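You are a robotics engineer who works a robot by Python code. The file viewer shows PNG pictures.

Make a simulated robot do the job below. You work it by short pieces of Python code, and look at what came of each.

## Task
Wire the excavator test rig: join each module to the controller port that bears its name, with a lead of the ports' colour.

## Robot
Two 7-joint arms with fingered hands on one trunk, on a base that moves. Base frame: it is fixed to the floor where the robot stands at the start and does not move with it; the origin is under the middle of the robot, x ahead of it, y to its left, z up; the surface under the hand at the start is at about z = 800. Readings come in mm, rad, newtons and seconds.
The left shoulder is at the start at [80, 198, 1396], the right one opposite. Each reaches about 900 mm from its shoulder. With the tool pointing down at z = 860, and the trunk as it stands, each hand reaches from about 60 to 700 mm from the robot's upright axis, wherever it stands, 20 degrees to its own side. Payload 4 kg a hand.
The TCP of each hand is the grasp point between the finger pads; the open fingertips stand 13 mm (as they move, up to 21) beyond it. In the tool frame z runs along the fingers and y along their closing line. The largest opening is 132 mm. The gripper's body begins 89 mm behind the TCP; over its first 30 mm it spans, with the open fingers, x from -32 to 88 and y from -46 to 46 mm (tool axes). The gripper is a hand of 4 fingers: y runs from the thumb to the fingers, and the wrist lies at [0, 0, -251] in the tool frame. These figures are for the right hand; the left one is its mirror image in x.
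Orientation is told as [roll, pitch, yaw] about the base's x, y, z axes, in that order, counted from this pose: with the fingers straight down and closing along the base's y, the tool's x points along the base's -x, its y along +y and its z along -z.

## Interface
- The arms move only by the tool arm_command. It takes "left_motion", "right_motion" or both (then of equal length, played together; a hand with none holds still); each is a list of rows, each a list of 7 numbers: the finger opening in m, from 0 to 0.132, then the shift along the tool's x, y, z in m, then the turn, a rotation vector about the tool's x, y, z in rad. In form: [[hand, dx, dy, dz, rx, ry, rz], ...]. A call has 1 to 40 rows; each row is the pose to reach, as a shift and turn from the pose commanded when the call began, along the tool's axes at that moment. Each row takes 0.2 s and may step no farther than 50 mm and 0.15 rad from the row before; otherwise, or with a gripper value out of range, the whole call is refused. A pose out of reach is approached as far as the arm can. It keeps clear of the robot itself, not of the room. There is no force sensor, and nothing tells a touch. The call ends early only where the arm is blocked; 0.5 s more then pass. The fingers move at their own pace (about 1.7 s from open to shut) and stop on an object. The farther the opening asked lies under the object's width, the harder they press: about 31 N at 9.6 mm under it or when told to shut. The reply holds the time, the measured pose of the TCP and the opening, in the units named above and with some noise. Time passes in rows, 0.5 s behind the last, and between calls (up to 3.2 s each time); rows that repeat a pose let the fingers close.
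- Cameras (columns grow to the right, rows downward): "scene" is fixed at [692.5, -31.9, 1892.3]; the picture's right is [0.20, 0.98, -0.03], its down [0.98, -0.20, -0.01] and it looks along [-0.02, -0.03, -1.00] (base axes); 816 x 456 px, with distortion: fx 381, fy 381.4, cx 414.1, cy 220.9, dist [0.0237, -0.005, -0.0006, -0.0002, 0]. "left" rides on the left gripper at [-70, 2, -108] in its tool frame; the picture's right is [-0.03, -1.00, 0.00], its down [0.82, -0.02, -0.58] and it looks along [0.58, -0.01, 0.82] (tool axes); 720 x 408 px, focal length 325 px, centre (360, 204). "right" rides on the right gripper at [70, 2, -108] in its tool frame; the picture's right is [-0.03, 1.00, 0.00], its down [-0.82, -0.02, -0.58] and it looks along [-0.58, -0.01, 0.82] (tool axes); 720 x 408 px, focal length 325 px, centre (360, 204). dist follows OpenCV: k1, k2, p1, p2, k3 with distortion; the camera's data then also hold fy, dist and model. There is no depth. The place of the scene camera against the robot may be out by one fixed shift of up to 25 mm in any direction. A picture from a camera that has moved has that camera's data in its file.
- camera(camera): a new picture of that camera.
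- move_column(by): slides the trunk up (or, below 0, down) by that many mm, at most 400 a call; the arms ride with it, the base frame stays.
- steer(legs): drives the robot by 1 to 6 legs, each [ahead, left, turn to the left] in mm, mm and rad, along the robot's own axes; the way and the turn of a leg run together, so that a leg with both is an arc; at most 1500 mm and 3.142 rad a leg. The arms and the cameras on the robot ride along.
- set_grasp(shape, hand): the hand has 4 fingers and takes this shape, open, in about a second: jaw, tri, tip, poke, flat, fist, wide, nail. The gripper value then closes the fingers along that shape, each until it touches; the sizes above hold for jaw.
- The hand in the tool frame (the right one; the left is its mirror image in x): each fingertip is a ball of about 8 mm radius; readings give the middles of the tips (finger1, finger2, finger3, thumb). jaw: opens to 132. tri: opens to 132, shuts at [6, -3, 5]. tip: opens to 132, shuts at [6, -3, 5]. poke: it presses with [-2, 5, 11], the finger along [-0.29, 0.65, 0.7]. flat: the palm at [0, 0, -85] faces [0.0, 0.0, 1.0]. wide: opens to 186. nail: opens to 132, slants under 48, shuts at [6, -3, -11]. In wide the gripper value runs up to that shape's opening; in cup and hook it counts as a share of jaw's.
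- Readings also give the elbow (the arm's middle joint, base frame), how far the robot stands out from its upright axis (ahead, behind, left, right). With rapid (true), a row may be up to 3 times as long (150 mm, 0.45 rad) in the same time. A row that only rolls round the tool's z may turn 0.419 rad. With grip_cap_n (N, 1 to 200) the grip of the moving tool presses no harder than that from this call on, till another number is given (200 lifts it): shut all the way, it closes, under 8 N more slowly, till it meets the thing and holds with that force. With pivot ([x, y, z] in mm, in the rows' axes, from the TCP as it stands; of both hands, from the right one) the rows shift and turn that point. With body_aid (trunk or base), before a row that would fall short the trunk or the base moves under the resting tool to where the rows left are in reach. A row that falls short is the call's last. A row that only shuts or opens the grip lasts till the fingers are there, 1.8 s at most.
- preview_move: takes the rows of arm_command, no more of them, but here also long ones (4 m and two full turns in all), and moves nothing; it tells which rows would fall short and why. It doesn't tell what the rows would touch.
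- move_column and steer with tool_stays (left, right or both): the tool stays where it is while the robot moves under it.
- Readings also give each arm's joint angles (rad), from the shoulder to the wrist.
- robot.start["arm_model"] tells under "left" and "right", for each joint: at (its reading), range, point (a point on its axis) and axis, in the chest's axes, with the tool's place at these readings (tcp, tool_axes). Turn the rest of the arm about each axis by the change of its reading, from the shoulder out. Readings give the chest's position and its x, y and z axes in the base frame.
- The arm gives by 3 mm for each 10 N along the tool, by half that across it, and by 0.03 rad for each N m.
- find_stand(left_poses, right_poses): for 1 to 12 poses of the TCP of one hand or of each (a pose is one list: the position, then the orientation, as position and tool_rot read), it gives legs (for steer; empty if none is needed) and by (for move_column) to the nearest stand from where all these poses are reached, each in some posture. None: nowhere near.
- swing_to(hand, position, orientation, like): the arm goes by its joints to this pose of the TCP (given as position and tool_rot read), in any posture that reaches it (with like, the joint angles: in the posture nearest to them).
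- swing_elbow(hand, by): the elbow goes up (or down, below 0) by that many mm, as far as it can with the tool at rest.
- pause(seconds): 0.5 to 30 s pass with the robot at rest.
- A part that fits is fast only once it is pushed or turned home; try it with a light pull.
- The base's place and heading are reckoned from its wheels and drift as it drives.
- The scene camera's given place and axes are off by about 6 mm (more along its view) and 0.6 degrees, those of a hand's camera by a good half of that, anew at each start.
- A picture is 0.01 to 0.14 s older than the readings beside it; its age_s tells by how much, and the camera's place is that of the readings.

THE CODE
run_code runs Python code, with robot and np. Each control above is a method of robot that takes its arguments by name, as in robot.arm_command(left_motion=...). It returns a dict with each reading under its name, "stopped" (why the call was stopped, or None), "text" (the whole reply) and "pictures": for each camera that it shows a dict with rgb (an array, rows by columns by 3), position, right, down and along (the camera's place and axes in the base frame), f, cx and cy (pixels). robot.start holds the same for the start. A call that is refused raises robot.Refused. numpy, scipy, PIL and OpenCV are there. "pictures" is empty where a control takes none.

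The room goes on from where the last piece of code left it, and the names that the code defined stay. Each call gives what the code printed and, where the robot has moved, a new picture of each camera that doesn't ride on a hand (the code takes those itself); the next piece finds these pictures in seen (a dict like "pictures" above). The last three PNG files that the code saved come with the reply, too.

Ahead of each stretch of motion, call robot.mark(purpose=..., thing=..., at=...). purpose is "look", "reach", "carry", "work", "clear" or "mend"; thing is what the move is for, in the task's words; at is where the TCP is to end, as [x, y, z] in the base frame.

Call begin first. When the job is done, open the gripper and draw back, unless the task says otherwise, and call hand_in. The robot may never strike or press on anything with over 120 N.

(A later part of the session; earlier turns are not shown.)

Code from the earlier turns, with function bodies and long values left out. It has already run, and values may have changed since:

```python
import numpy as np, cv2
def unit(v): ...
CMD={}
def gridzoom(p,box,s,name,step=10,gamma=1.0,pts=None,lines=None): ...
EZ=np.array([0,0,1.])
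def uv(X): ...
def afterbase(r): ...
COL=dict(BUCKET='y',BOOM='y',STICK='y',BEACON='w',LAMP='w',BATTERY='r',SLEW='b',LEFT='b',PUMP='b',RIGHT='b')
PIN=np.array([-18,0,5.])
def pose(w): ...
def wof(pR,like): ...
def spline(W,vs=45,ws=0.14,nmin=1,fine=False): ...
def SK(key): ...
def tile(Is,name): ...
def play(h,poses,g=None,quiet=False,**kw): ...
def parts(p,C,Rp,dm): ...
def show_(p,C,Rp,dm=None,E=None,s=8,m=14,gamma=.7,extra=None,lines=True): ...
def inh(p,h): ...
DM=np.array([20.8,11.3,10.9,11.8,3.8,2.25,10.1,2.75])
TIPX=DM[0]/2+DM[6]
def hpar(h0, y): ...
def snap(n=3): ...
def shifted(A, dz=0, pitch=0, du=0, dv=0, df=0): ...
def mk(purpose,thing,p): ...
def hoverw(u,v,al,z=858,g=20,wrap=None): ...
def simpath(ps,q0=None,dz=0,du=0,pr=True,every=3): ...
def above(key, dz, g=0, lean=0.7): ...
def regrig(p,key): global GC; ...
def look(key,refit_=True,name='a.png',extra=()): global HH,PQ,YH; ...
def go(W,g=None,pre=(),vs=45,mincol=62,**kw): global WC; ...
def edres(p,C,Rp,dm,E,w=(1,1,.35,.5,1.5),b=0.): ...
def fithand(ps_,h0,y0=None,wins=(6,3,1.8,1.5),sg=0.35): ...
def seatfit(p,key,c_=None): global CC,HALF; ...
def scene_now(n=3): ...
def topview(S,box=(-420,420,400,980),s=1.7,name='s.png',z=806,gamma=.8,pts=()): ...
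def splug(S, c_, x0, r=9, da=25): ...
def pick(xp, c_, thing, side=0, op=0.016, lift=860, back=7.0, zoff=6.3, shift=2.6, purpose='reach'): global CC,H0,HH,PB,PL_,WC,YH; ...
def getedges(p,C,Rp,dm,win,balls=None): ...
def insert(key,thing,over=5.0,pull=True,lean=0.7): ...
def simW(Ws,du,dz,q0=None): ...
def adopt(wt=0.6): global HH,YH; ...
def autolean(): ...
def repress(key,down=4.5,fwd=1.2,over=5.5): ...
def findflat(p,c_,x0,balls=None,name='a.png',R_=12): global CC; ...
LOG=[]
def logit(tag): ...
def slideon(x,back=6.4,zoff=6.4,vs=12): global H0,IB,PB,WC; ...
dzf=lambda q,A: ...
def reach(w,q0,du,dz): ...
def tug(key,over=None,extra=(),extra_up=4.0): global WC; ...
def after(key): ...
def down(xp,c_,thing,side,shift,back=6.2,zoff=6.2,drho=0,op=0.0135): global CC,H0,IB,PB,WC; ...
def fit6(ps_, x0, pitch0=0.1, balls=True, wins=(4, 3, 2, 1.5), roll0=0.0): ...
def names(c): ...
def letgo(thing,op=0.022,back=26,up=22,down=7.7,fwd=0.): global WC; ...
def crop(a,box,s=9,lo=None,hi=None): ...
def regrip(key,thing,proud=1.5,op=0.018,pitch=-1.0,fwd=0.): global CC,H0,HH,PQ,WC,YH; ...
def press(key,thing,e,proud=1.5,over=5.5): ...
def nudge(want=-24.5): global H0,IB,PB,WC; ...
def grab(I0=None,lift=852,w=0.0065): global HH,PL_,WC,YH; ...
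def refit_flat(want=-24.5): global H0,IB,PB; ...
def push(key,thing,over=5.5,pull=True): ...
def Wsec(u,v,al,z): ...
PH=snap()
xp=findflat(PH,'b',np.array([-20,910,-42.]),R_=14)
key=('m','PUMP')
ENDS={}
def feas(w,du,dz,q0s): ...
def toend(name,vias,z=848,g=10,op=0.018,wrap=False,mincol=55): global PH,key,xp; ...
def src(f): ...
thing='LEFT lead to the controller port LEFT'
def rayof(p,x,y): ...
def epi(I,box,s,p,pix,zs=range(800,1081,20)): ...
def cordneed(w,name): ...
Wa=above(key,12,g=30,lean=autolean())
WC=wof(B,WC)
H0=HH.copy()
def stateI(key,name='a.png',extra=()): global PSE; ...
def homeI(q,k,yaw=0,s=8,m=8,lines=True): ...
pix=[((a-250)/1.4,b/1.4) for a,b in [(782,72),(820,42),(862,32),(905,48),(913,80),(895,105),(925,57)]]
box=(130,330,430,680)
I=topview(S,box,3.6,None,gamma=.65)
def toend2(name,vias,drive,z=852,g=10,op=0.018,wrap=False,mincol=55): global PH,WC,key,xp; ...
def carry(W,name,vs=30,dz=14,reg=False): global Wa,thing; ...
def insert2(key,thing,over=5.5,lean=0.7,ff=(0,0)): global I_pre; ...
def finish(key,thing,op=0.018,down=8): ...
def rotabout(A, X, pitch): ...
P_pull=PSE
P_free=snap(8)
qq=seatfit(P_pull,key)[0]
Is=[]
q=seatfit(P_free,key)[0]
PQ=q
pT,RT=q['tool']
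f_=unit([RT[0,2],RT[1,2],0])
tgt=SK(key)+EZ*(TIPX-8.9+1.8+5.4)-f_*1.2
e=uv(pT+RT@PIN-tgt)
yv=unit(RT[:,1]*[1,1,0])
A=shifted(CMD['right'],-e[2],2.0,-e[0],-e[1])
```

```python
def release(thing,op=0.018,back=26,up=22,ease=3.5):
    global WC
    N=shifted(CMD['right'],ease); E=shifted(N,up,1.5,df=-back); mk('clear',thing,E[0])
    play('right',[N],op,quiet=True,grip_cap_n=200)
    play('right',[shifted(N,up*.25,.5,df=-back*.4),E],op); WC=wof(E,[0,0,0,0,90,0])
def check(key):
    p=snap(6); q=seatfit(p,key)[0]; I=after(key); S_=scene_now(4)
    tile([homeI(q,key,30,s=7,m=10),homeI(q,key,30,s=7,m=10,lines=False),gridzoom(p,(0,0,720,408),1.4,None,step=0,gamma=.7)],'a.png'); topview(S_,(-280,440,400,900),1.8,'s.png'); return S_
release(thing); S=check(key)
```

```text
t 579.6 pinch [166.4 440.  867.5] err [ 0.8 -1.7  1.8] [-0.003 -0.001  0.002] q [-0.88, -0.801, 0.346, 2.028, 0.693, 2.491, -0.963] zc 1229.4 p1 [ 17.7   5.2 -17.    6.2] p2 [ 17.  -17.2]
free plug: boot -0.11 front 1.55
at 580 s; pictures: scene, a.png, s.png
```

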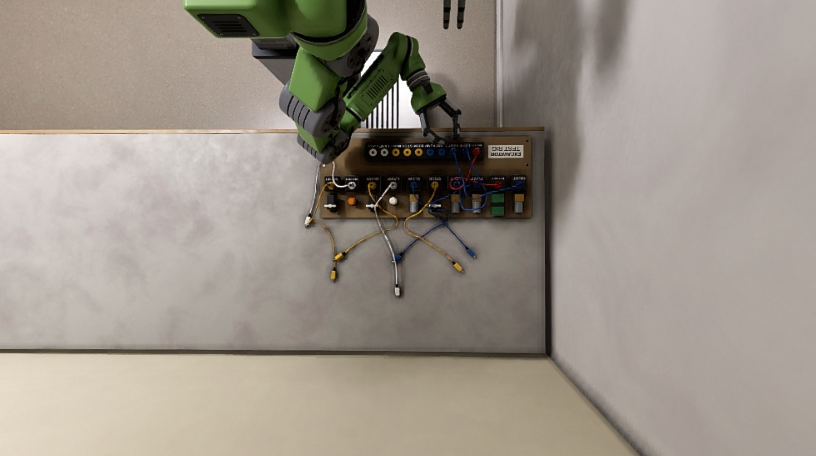

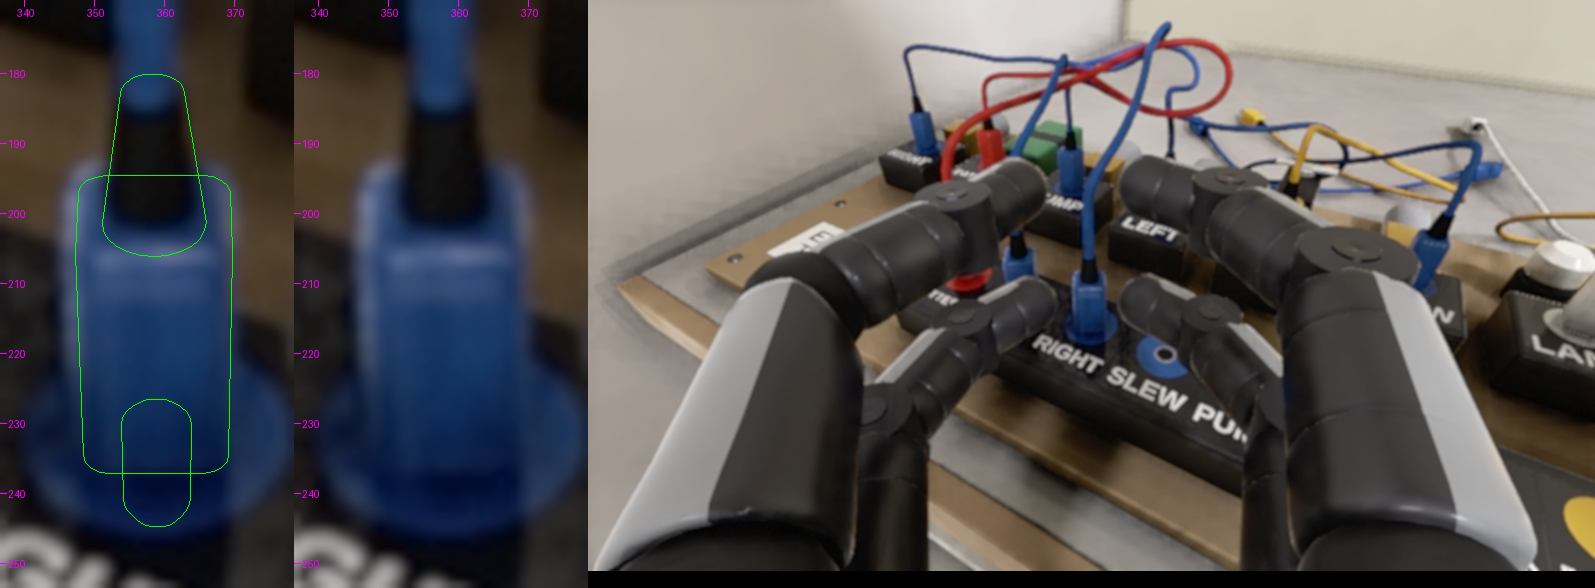

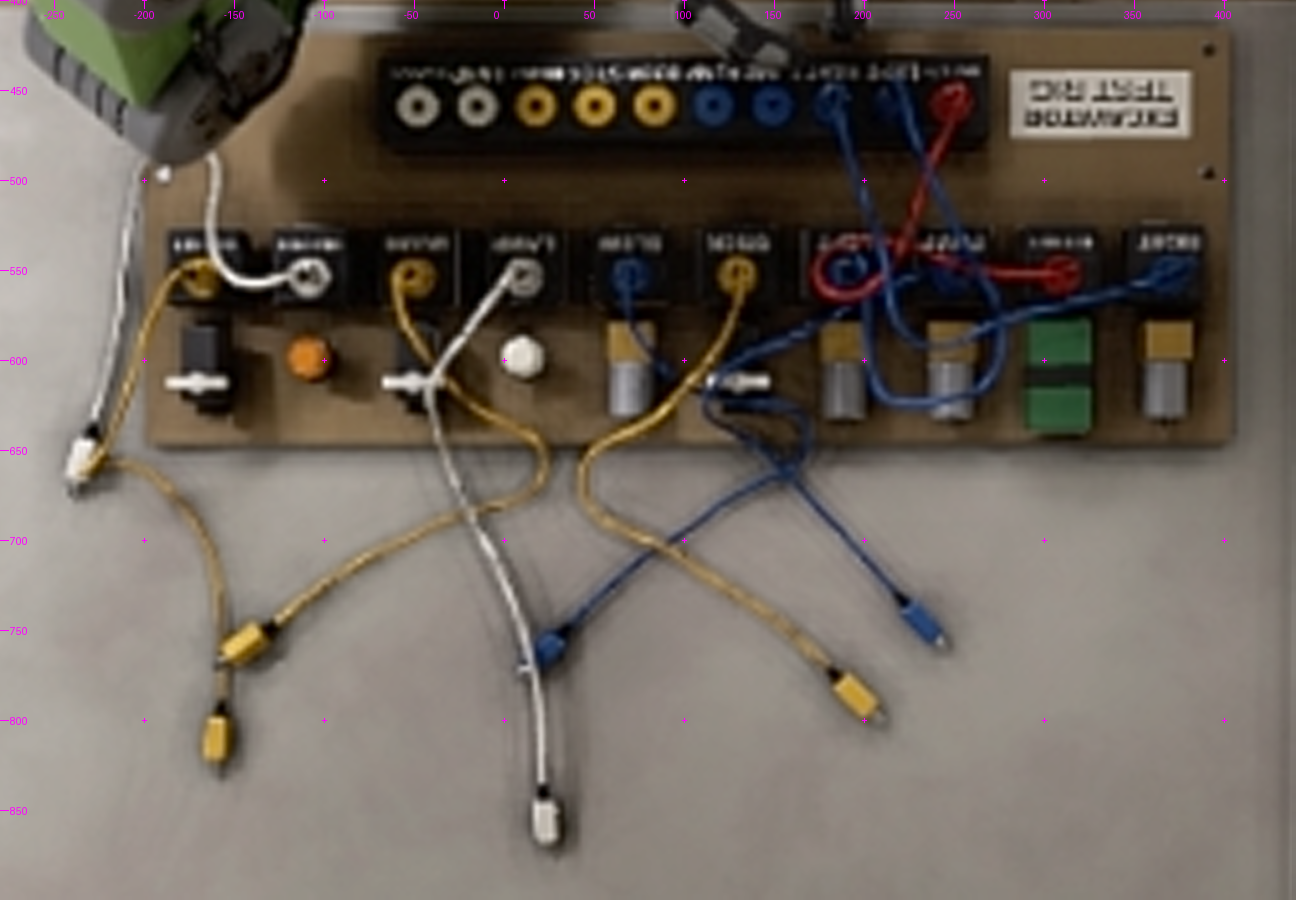

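```python
ENDS['SLEW']=splug(S,COL['SLEW'],np.array([25,760,-45.]),8,15); ENDS['PUMP']=splug(S,COL['PUMP'],np.array([232,746,42.]),8,15); ENDS['STICK']=splug(S,COL['STICK'],np.array([196,785,42.]),8,15); print(ENDS)
Wh=hoverw(*ENDS['SLEW'],z=848,g=10); print(Wh)
mk('reach','free end of the SLEW lead',pose(Wh)[0])
afterbase(robot.steer(legs=[[-135,0,0]])); WC=wof(CMD['right'],WC); print(WC)
r=Wh[5]
for vias in ([[45,450,925,26,84,0],[75,520,975,14,72,.1],[75,620,975,6,48,.4],[45,715,915,8,18,.78]],):
    W=[WC]+[np.array(v[:5]+[r*v[5]],float) for v in vias]+[Wh]; simpath(spline(W,vs=45,ws=.146))
```

```text
{'BEACON': array([-235.,  656.,  -25.]), 'BUCKET': array([-160.,  810.,  -10.]), 'BOOM': array([-145.,  757.,  -63.]), 'LAMP': array([ 22. , 856. ,   5.5]), 'SLEW': array([ 22., 761., -45.]), 'STICK': array([195. , 786. ,  44.5]), 'LEFT': array([222., 816.,  10.]), 'PUMP': array([231. , 745. ,  39.5]), 'BATTERY': array([293., 735.,  40.]), 'RIGHT': array([357. , 813. ,  29.5])}
[  26.95  756.05  848.     10.      0.   -235.  ]
base uv [-264.262  133.189] psi 89.83229235320506 stopped None out [400.0, 275.0, 335.0, 392.0]
R [ 30.803 436.794 888.5  ] L [ 41.071  49.062 857.6  ]
right t 581.4 pos [434.1, -57.4, 888.5] rot [0.195, 1.477, -2.626] w 16.7 stopped None
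  q [-0.883, -0.803, 0.347, 2.028, 0.688, 2.496, -0.969] chest [78.8, -285.9, 1230.3] tips [[18.2, 17.0, 6.3], [-17.5, 17.7, 5.2], [-17.7, -17.0, 6.2], [17.5, -17.2, 5.0]]
[ 32.176 439.84  870.12   29.887  84.728   1.044]
0 [-0.84 -0.8   0.39  2.07  0.68  2.47 -1.03] dq 0.07 col 132 elb [-290.  447.  945.] wr [-84. 220. 936.] 
3 [-0.38 -0.67  0.52  2.22  0.98  2.17 -1.  ] dq 0.14 col 96 elb [-274.  367.  928.] wr [  -9.  262. 1042.] 
6 [-0.08 -0.56  0.54  2.27  1.21  2.13 -0.83] dq 0.09 col 72 elb [-240.  336.  919.] wr [  17.  316. 1086.] 
9 [ 0.13 -0.45  0.54  2.28  1.35  2.2  -0.63] dq 0.07 col 72 elb [-206.  329.  915.] wr [  28.  361. 1111.] 
12 [ 0.31 -0.34  0.55  2.26  1.42  2.34 -0.43] dq 0.06 col 85 elb [-172.  336.  915.] wr [  35.  403. 1132.] 
15 [ 0.48 -0.23  0.57  2.21  1.45  2.52 -0.26] dq 0.07 col 102 elb [-141.  355.  920.] wr [  38.  448. 1152.] 
18 [ 0.63 -0.15  0.58  2.13  1.45  2.73 -0.08] dq 0.07 col 117 elb [-123.  378.  927.] wr [  36.  497. 1162.] 
21 [ 0.77 -0.15  0.7   1.94  1.52  2.84  0.22] dq 0.14 col 118 elb [-119.  397.  940.] wr [  33.  547. 1162.] 
24 [ 0.88 -0.16  0.86  1.68  1.65  2.84  0.62] dq 0.13 col 118 elb [-117.  416.  960.] wr [  32.  600. 1156.] 
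27 [ 0.97 -0.1   0.95  1.41  1.76  2.84  1.01] dq 0.13 col 128 elb [-111.  442.  979.] wr [  35.  655. 1145.] 
30 [1.04 0.05 0.88 1.2  1.83 2.84 1.4 ] dq 0.13 col 144 elb [-103.  474.  991.] wr [  38.  714. 1120.] 
32 [1.07 0.15 0.78 1.12 1.86 2.84 1.58] dq 0.06 col 151 elb [-98. 492. 994.] wr [  40.  743. 1104.]
at 581 s; pictures: scene
```

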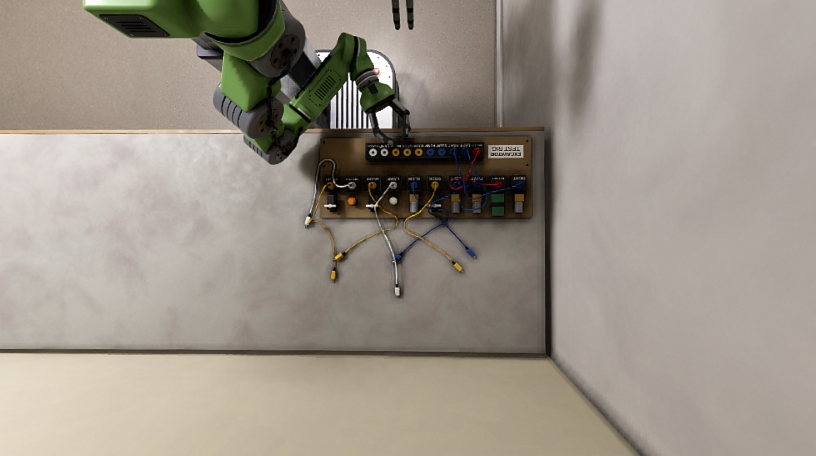

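```python
toend('SLEW',[[45,450,925,26,84,0],[75,520,975,14,72,.1],[75,620,975,6,48,.4],[45,715,915,8,18,.78]],z=852)
print(xp); tile([gridzoom(PH,(0,0,720,408),1.5,None,step=0,gamma=.75),gridzoom(PH,(300,110,420,240),5,None,step=0,gamma=.75)],'a.png')
```

```text
t 588.9 pinch [ 29.5 756.1 851.1] err [ 2.5  0.  -1. ] [ 0.005 -0.004 -0.001] q [1.066, 0.162, 0.784, 1.119, 1.822, 2.88, 1.541] zc 1229.7 p1 [ 17.7   5.2 -17.    6.2] p2 [ 17.  -17.2]
plug [ 21.3 761.4 -44. ] edges [100, 21, 12, 4, 0] res 1.15 POOR
[ 21.283 761.417 -44.041]
at 589 s; pictures: scene, a.png
```

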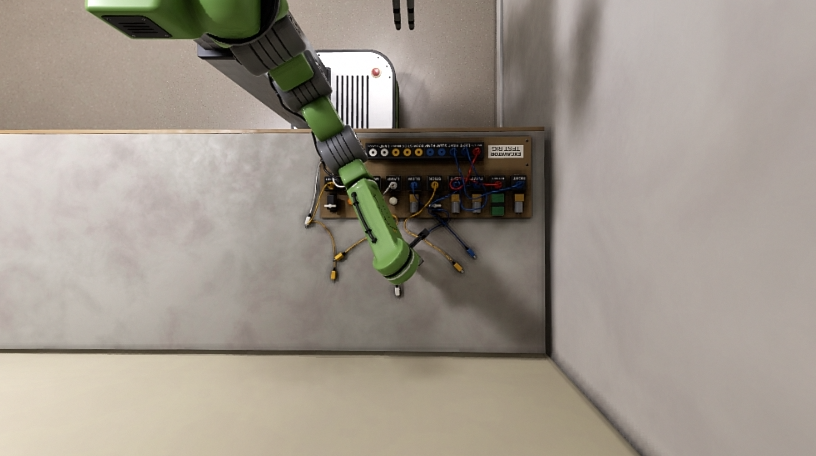

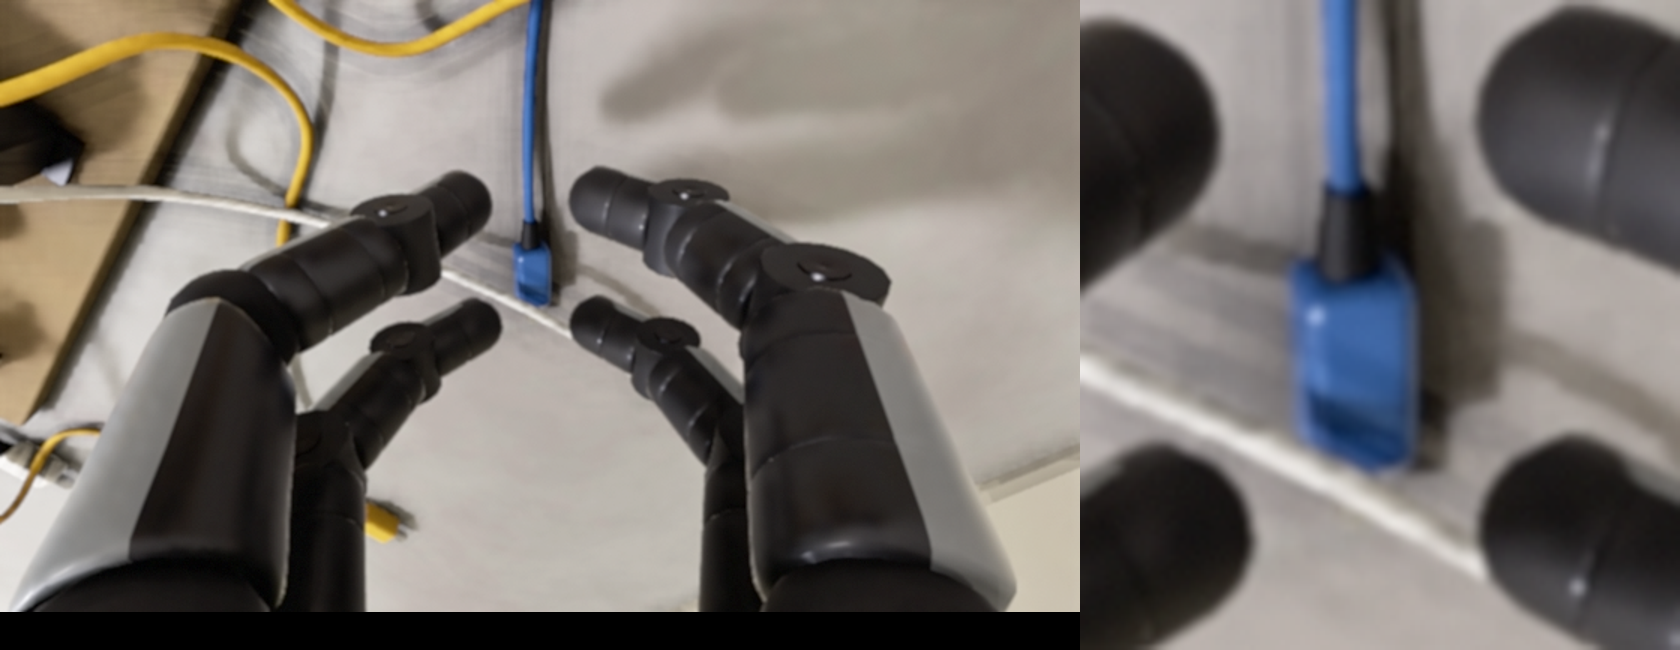

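```python
CC=COL['SLEW']; PH=snap(8); outs=[]
for r0 in (-.25,0,.25):
    y,(C,Rp),E=fit6([PH],xp,pitch0=0.02,roll0=r0); res=edres(PH,C,Rp,DM,E,w=(1,1,.5,.7,1),b=y[6]); print(y.round(2),np.degrees(y[3:5]).round(1),np.abs(res).mean().round(2)); outs.append(show_(PH,C,Rp,None,E,s=6,m=12))
pix=[(a/1.5,b/1.5) for a,b in [(290,214),(450,272),(500,296),(535,315),(565,333)]]
box=(-40,80,660,820); I=topview(S,box,4,None,gamma=.65); epi(I,box,4,PH,pix,zs=range(800,861,10)); tile(outs+[I],'a.png')
```

```text
Traceback (most recent call last):
  File "code246", line 3, in <module>
    y,(C,Rp),E=fit6([PH],xp,pitch0=0.02,roll0=r0); res=edres(PH,C,Rp,DM,E,w=(1,1,.5,.7,1),b=y[6]); print(y.round(2),np.degrees(y[3:5]).round(1),np.abs(res).mean().round(2)); outs.append(show_(PH,C,Rp,None,E,s=6,m=12))
                                                       ~~~~~^^^^^^^^^^^^^^^^^^^^^^^^^^^^^^^^^^^^^
  File "code49", line 3, in edres
    body,boot,pin,ed=parts(p,C,Rp,dm); r=[(sdist(h,e[:,:2])-bb)*e[:,2]*ww for h,e,ww,bb in zip((body,boot,pin),E,w,(b,0,0))]
                                                   ~^^^^^^
TypeError: list indices must be integers or slices, not tuple
at 589 s; pictures: none, as the robot has not moved
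```

```python
outs=[]
for r0 in (-.25,0,.25):
    y,(C,Rp),E=fit6([PH],xp,pitch0=0.02,roll0=r0); E=E[0]; res=edres(PH,C,Rp,DM,E,w=(1,1,.5,.7,1),b=y[6]); print(y.round(2),np.degrees(y[3:5]).round(1),np.abs(res).mean().round(2)); outs.append(show_(PH,C,Rp,None,E,s=6,m=12))
pix=[(a/1.5,b/1.5) for a,b in [(290,214),(450,272),(500,296),(535,315),(565,333)]]
box=(-40,80,660,820); I=topview(S,box,4,None,gamma=.65); epi(I,box,4,PH,pix,zs=range(800,861,10)); tile(outs+[I],'a.png')
```

```text
[ 21.28 761.16 -45.04   0.07  -0.31  -0.1    0.26] [  4.3 -18. ] 0.39
[ 21.74 761.01 -44.24   0.1    0.18  -0.06   0.53] [ 5.9 10.4] 0.45
[ 21.39 761.32 -44.31   0.06   0.51  -0.28  -0.57] [ 3.6 29. ] 0.36
at 589 s; pictures: a.png
```

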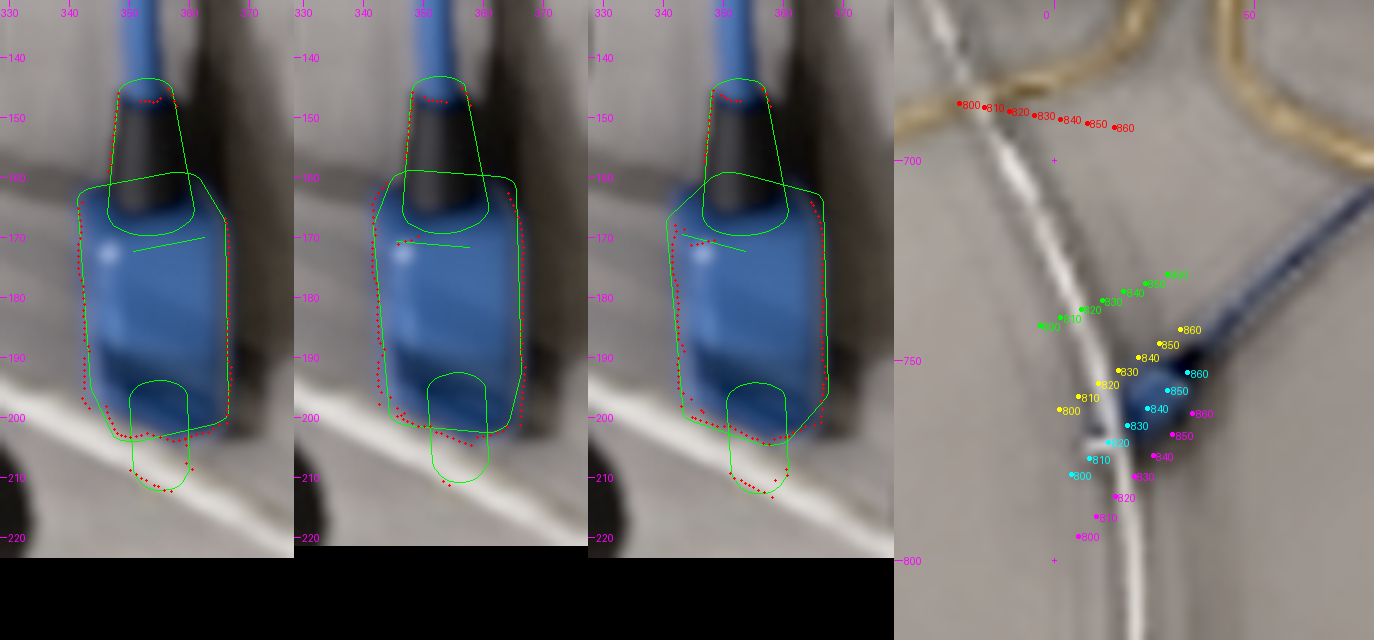

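```python
xp=np.array([21.4,761.2,-44.6])
pick(xp,COL['SLEW'],'free end of the SLEW lead',side=-1,back=5.0,zoff=6.2,shift=1.2,lift=812)
```

```text
t 590.8 pinch [ 24.7 758.3 810.7] err [-1.1 -0.2  3.5] [-0.004 -0.001  0.003] q [1.08, 0.19, 0.607, 1.19, 2.056, 2.625, 1.756] zc 1231.8 p1 [ 14.2   5.5 -15.2   5.3] p2 [ 14.7 -14.9]
on table [ 20.4 763.4 -40. ] H0 [-23.4   0.6   7.7] -4.8 zfit 9.3
t 592.5 pinch [ 24.3 759.5 811.5] err [-1.4  1.  -0.5] [-0.001  0.002  0.001] q [1.084, 0.183, 0.62, 1.189, 2.051, 2.637, 1.742] zc 1231.7 p1 [  9.4   4.5 -13.6   5.3] p2 [ 5.2 -8.8]
in hand [-0.61 -2.22 -0.43] [-0.9  2.1  3.2] [55, 6, 8, 0, 6]
at 593 s; pictures: scene, a.png
```

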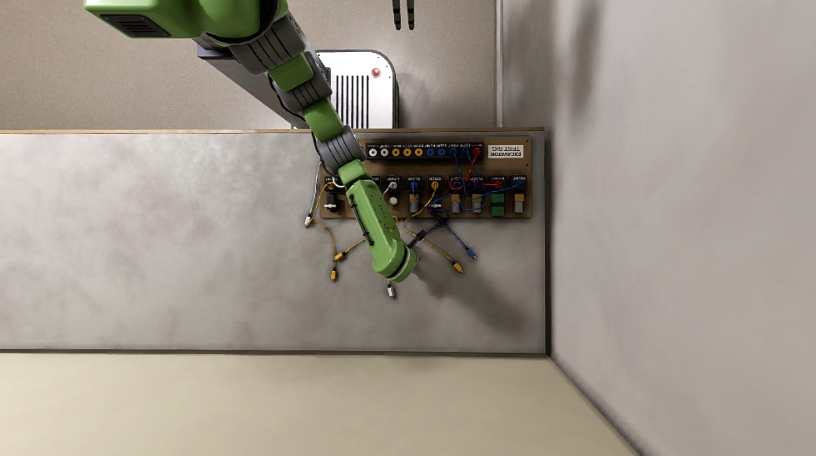

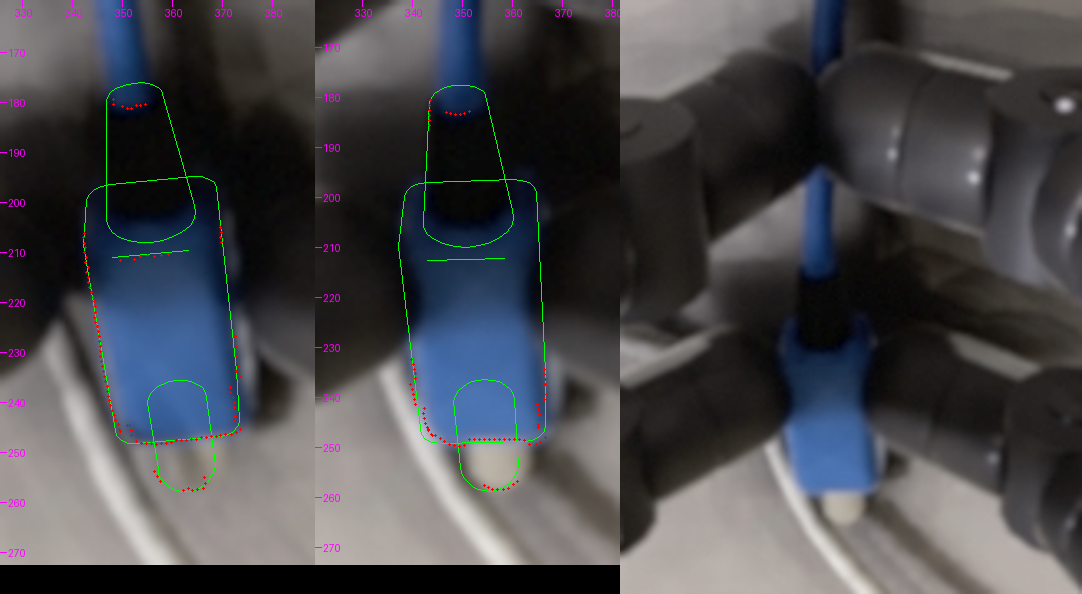

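```python
thing='SLEW lead to the controller port SLEW'; mk('carry',thing,SK(key)+EZ*30); print(WC)
W=[[30,753,838,10,2,WC[5]+2],[18,750,900,8,12,-215],[-20,745,975,6,30,-188]]; print([cordneed(w,'SLEW')[0] for w in W])
go(W,vs=24,mincol=55)
S=scene_now(6); I1=topview(S,(-120,300,500,900),2.2,None,gamma=.7); p=snap(3)
tile([I1,gridzoom(p,(0,0,720,408),1.25,None,step=0,gamma=.75)],'a.png')
```

```text
[  25.76   758.487  812.      10.       0.    -234.6  ]
[258, 238, 261]
t 594.9 pinch [-21.  743.6 974.8] err [-1.  -1.4 -0.2] [-0.006 -0.002  0.004] q [1.068, -0.367, 1.129, 1.67, 1.955, 2.501, 1.002] zc 1231.5 p1 [ 11.3   5.  -11.8   4.7] p2 [ 11.4 -10.9]
at 595 s; pictures: scene, a.png
```

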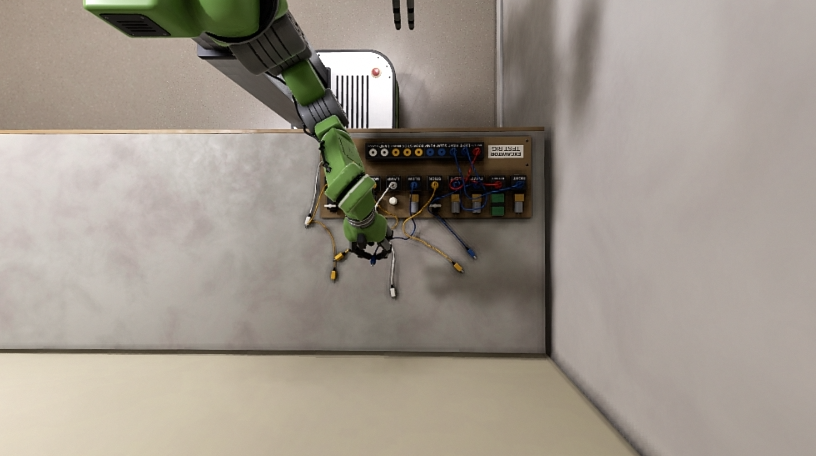

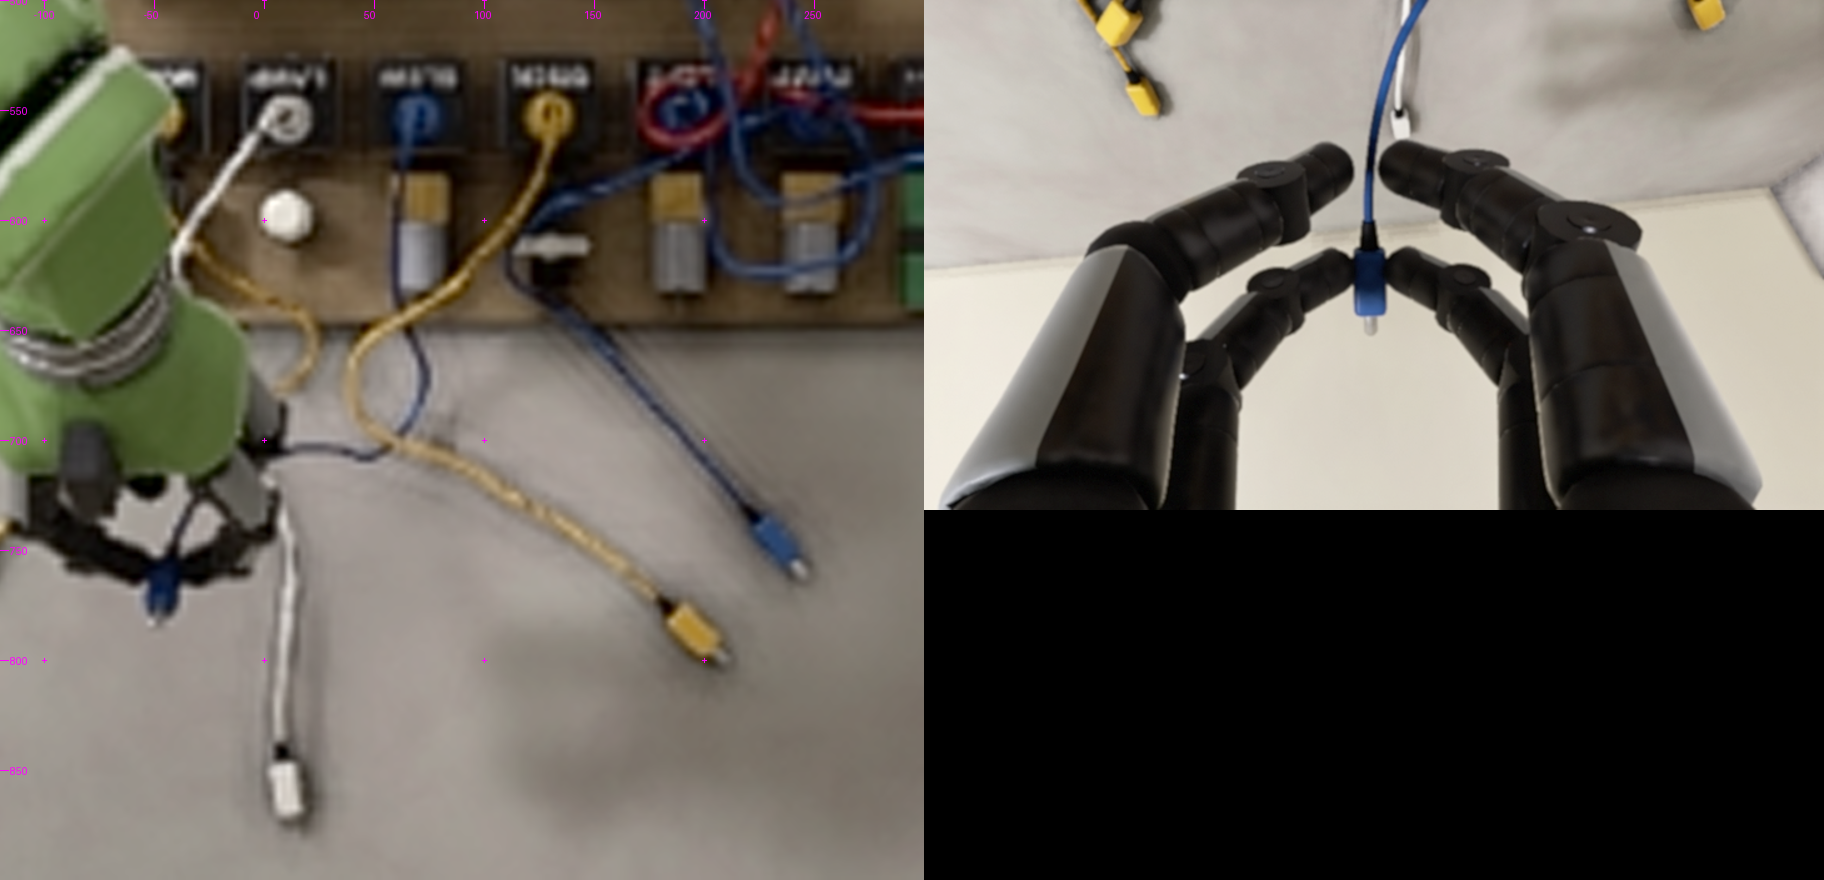

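```python
W=[[-50,728,1012,6,38,-174],[-82,695,1045,7,46,-160]]; print([cordneed(w,'SLEW')[0] for w in W])
go(W,0.002,vs=20,mincol=55,grip_cap_n=12)
S=scene_now(6); I1=topview(S,(-120,300,500,900),2.2,None,gamma=.7); p=snap(3)
tile([I1,gridzoom(p,(0,0,720,408),1.25,None,step=0,gamma=.75)],'a.png')
```

```text
[287, 318]
t 597.1 pinch [ -84.5  694.6 1043.1] err [-2.4 -0.5 -1.9] [-0.     0.004  0.005] q [1.183, -0.703, 1.143, 2.155, 2.122, 2.276, 0.539] zc 1231.5 p1 [ 11.5   4.8 -11.8   4.7] p2 [ 6.  -5.5]
at 597 s; pictures: scene, a.png
```

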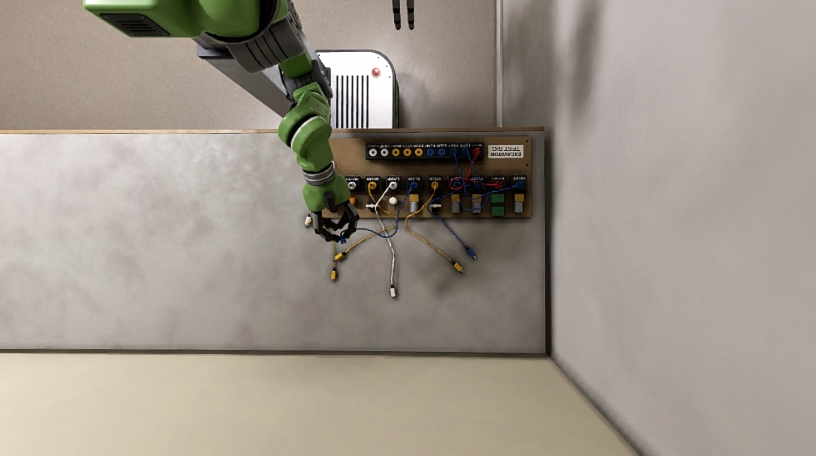

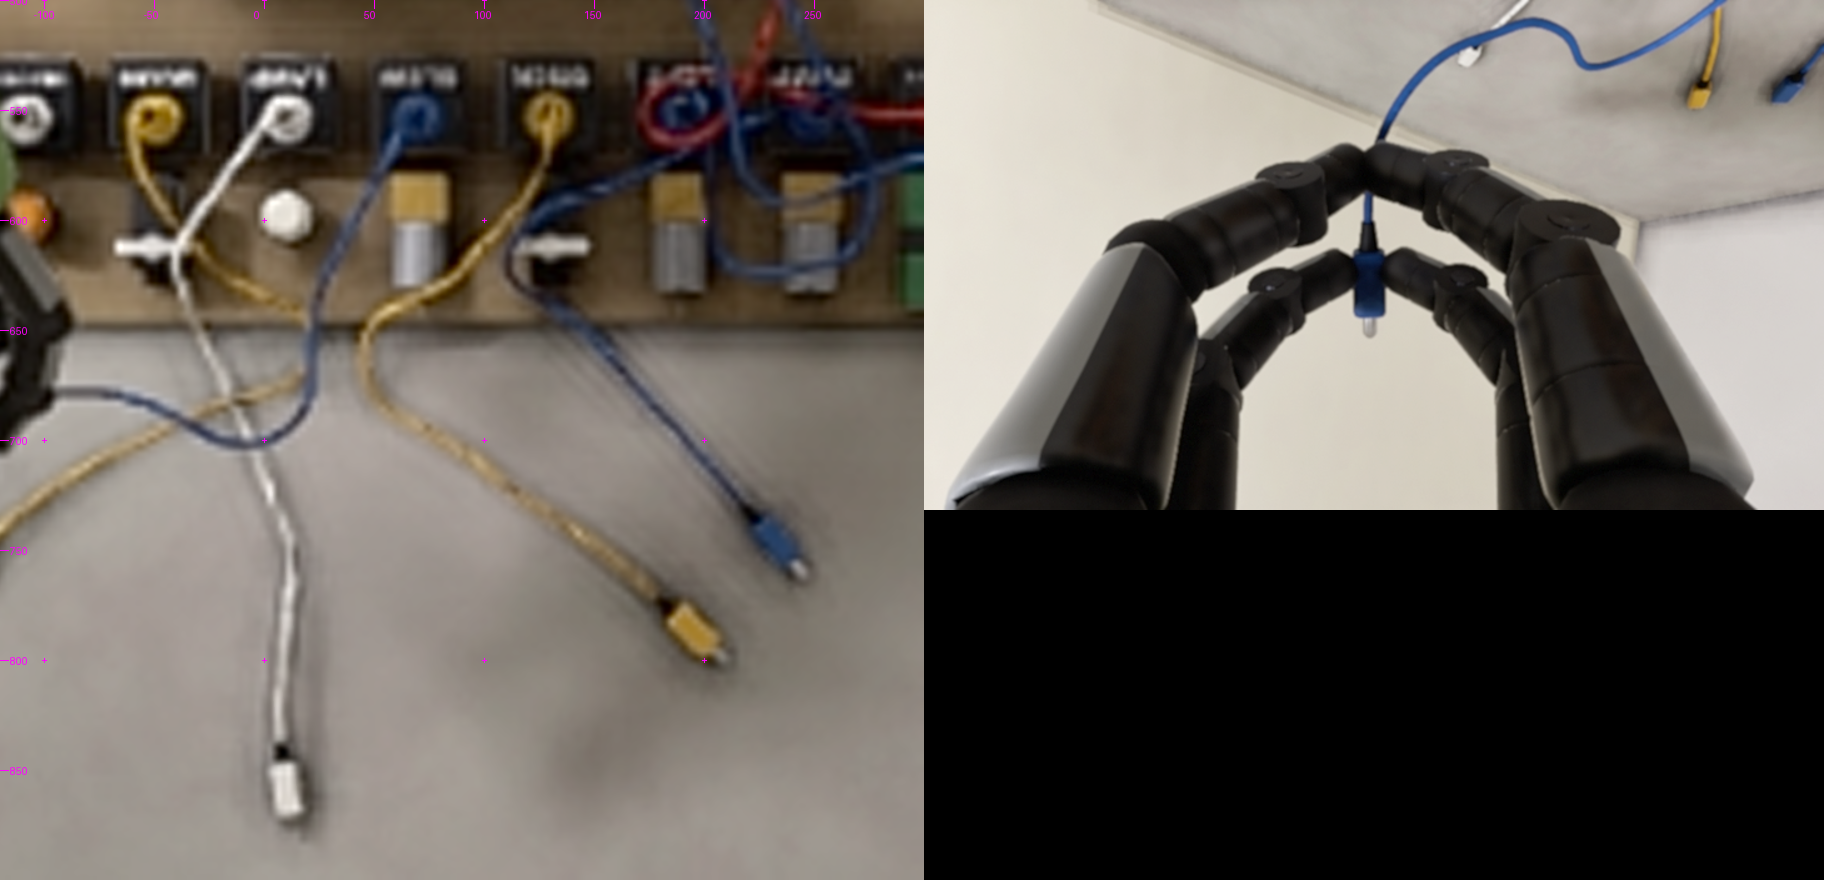

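```python
p=snap(8); outs=[]
for y0 in ([-.5,-.6,0,0,0.03,0.08],[-.5,-.6,0,0,-0.1,0.08],[-.5,-.6,0,0,-0.2,0.08]):
    y,hh,E=fithand([p],H0,np.array(y0,float),wins=(5,3,2,1.5)); print(y[:3].round(2),np.degrees(y[3:]).round(1),hh[:3].round(2),np.degrees(hh[3:]).round(1),[len(e) for e in E]); outs.append(show_(p,*inh(p,hh),None,E,s=7,m=10))
tile(outs+[gridzoom(p,(325,165,385,280),6.3,None,step=10,gamma=.5)],'a.png'); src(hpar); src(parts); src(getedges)
```

```text
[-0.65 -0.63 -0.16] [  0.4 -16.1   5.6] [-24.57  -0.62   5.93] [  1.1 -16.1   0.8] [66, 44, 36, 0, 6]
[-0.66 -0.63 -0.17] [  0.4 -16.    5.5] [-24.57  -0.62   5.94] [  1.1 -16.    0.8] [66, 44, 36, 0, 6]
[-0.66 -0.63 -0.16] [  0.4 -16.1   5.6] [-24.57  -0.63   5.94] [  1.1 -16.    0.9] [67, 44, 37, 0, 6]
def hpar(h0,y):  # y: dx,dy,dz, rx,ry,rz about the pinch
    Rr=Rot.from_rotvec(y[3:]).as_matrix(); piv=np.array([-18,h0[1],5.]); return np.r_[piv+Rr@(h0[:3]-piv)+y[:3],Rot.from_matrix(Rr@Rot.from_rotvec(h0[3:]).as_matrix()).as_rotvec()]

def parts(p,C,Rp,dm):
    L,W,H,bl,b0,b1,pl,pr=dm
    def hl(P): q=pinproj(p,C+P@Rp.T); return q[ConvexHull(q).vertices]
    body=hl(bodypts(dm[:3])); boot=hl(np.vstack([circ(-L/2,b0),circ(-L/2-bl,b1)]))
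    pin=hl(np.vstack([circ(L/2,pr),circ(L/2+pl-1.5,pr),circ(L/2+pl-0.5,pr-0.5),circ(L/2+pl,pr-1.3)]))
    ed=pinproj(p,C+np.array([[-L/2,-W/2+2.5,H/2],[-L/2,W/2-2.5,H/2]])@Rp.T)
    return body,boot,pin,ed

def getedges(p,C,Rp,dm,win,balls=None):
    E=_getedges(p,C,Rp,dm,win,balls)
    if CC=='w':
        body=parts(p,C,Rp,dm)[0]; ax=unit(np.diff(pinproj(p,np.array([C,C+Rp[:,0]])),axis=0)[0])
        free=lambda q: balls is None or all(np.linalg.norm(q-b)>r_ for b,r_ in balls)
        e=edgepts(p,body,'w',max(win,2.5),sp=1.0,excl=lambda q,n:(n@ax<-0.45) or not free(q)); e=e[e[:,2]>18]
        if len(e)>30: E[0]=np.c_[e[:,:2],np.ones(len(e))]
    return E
at 597 s; pictures: a.png
```

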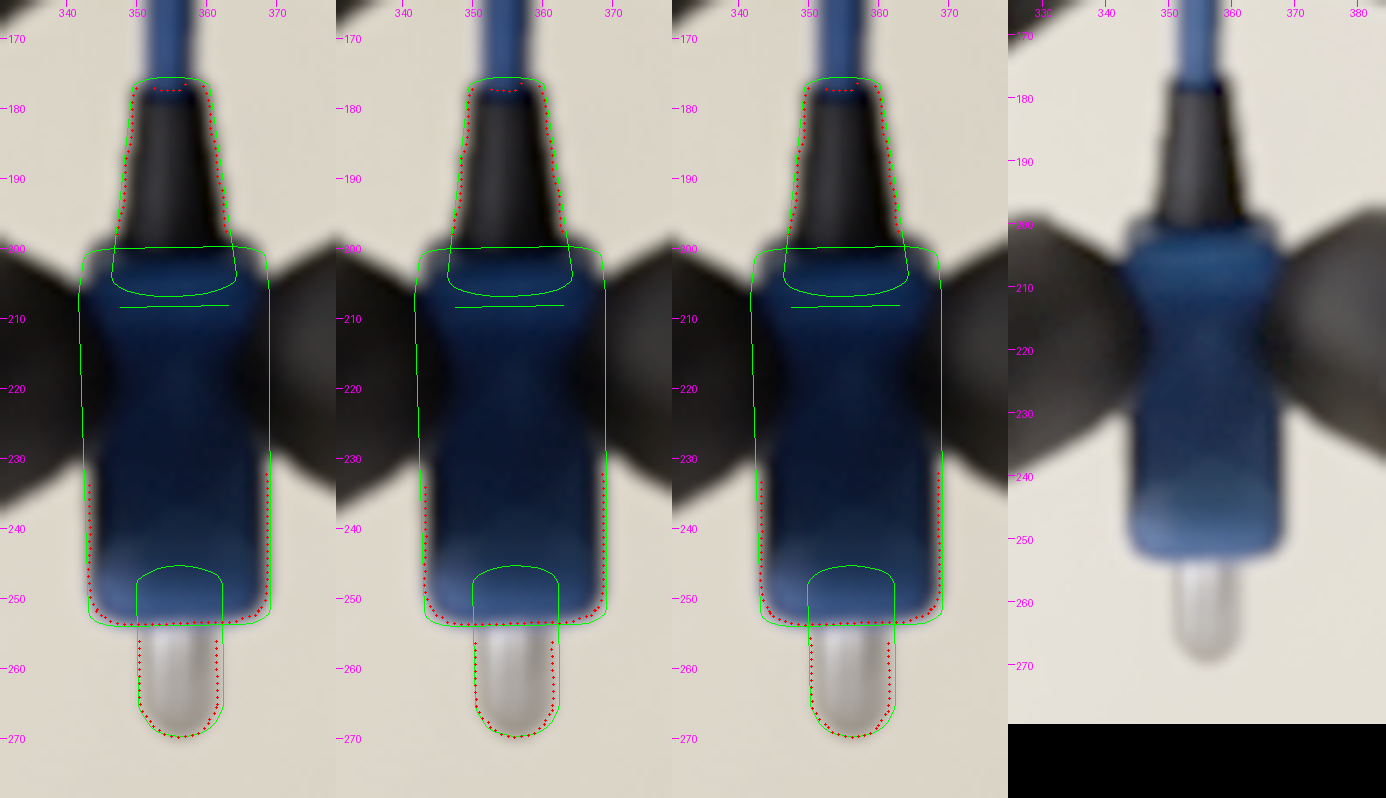

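```python
YH=y.copy(); HH=hh.copy()
def carry(W,name,vs=30,dz=14,reg=False,lean=None):
    global thing,Wa
    thing='%s lead to the controller port %s'%(name,name); Wa=above(key,dz,g=30,lean=autolean() if lean is None else lean)
    W=[list(w) for w in W]+[[Wa[0]+2,Wa[1]+3,955,30,Wa[4]-1,0],[Wa[0],Wa[1],905,30,Wa[4],0],Wa]
    ps=spline([WC]+[np.array(w,float) for w in W],vs=vs,ws=.146); q,bad,cc,le=simpath(ps,pr=False); print(bad,round(cc),round(le),[cordneed(w,name)[0] for w in W],Wa)
    if bad or cc<55: simpath(ps); raise RuntimeError('path')
    mk('carry',thing,pose(Wa)[0]); go(W,0.002,vs=vs,mincol=55,grip_cap_n=12)
    if reg: regrig(snap(),key)
    return look(key)
e=carry([[-15,680,1085,10,53,-135],[75,635,1090,16,64,-88],[138,545,1045,25,80,-28]],'SLEW',reg=True,lean=17)
```

```text
0 13 957 [314, 310, 300, 257, 223, 209] [150.284 468.589 872.91   30.     89.03    0.   ]
0 [ 1.12 -0.7   1.18  2.13  2.08  2.27  0.5 ] dq 0.07 col 84 elb [-184.  329.  971.] wr [-103.  496. 1216.] 
3 [ 0.86 -0.74  1.28  2.08  1.96  2.17  0.27] dq 0.08 col 58 elb [-182.  332.  982.] wr [ -63.  472. 1228.] 
6 [ 0.65 -0.77  1.28  2.05  1.9   2.01  0.07] dq 0.07 col 39 elb [-188.  326.  982.] wr [ -31.  447. 1217.] 
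9 [ 0.47 -0.82  1.3   2.01  1.83  1.88 -0.15] dq 0.07 col 22 elb [-198.  322.  984.] wr [  -7.  420. 1204.] 
12 [ 0.3  -0.89  1.28  1.99  1.75  1.73 -0.34] dq 0.06 col 14 elb [-217.  318.  984.] wr [   9.  389. 1180.] 
15 [ 0.11 -0.96  1.24  1.95  1.61  1.61 -0.49] dq 0.06 col 35 elb [-242.  322.  984.] wr [  20.  353. 1141.] 
18 [-0.1  -1.02  1.19  1.86  1.4   1.58 -0.61] dq 0.08 col 65 elb [-263.  336.  984.] wr [  25.  308. 1088.] 
21 [-0.34 -0.99  1.11  1.65  1.15  1.68 -0.7 ] dq 0.08 col 91 elb [-265.  356.  978.] wr [  25.  256. 1003.] 
24 [-0.38 -0.88  0.95  1.44  1.06  1.71 -0.47] dq 0.08 col 96 elb [-260.  358.  960.] wr [ 22. 247. 908.] 
25 [-0.38 -0.86  0.93  1.41  1.05  1.71 -0.44] dq 0.03 col 96 elb [-258.  358.  957.] wr [ 22. 247. 895.] 
Traceback (most recent call last):
  File "code252", line 11, in <module>
    e=carry([[-15,680,1085,10,53,-135],[75,635,1090,16,64,-88],[138,545,1045,25,80,-28]],'SLEW',reg=True,lean=17)
  File "code252", line 7, in carry
    if bad or cc<55: simpath(ps); raise RuntimeError('path')
                                  ^^^^^^^^^^^^^^^^^^^^^^^^^^
RuntimeError: path
at 597 s; pictures: none, as the robot has not moved
```

```python
def tryW(W,name,q0=None,W0=None,du=0,dz=0,vs=45):
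    ps=spline([WC if W0 is None else np.array(W0,float)]+[np.array(w,float) for w in W],vs=vs,ws=.146); q,bad,cc,le=simpath(ps,q0=q0,pr=False,du=du,dz=dz); return bad,round(cc),round(le),len(ps),q.round(2),max(cordneed(w,name)[0] for w in W)
tail=[[Wa[0]+2,Wa[1]+3,955,30,Wa[4]-1,0],[Wa[0],Wa[1],905,30,Wa[4],0],Wa]
for zz in (1080,1050):
  for vv in (0,25):
    for g1,b1 in ((10,56),(20,56),(20,64),(28,60)):
        W=[[-10,690+vv,zz-5,g1,b1,-140],[85,650+vv,zz,g1+4,b1+9,-92],[150,555+vv*.5,zz-35,27,81,-30]]
        print(zz,vv,g1,b1,tryW(W+tail,'SLEW'))
```

```text
1080 0 10 56 (np.int64(0), 23, 951, 25, array([-0.38, -0.82,  0.86,  1.46,  1.06,  1.71, -0.46]), 305)
1080 0 20 56 (np.int64(0), 27, 940, 25, array([-0.38, -0.75,  0.73,  1.56,  1.06,  1.71, -0.49]), 310)
1080 0 20 64 (np.int64(0), 35, 933, 25, array([-0.38, -0.7 ,  0.64,  1.63,  1.07,  1.71, -0.52]), 310)
1080 0 28 60 (np.int64(0), 36, 930, 26, array([-0.38, -0.67,  0.59,  1.66,  1.07,  1.71, -0.53]), 313)
1080 25 10 56 (np.int64(0), 24, 946, 25, array([-0.38, -0.79,  0.81,  1.5 ,  1.06,  1.71, -0.47]), 319)
1080 25 20 56 (np.int64(0), 30, 937, 25, array([-0.38, -0.73,  0.69,  1.59,  1.06,  1.71, -0.5 ]), 324)
1080 25 20 64 (np.int64(0), 38, 931, 25, array([-0.38, -0.68,  0.6 ,  1.65,  1.07,  1.71, -0.53]), 325)
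1080 25 28 60 (np.int64(0), 39, 928, 26, array([-0.38, -0.66,  0.56,  1.68,  1.07,  1.71, -0.54]), 329)
1050 0 10 56 (np.int64(0), 26, 945, 24, array([-0.38, -0.78,  0.79,  1.52,  1.06,  1.71, -0.48]), 286)
1050 0 20 56 (np.int64(0), 30, 935, 25, array([-0.38, -0.71,  0.66,  1.61,  1.06,  1.71, -0.51]), 292)
1050 0 20 64 (np.int64(0), 38, 928, 25, array([-0.38, -0.66,  0.56,  1.68,  1.07,  1.71, -0.54]), 292)
1050 0 28 60 (np.int64(0), 39, 925, 25, array([-0.38, -0.63,  0.51,  1.71,  1.07,  1.71, -0.55]), 296)
1050 25 10 56 (np.int64(0), 27, 941, 24, array([-0.38, -0.76,  0.74,  1.55,  1.06,  1.71, -0.49]), 302)
1050 25 20 56 (np.int64(0), 33, 932, 25, array([-0.38, -0.69,  0.62,  1.64,  1.07,  1.71, -0.52]), 308)
1050 25 20 64 (np.int64(0), 41, 926, 25, array([-0.38, -0.64,  0.53,  1.7 ,  1.07,  1.71, -0.54]), 309)
1050 25 28 60 (np.int64(0), 42, 924, 25, array([-0.38, -0.62,  0.49,  1.72,  1.07,  1.71, -0.55]), 313)
at 597 s; pictures: none, as the robot has not moved
```

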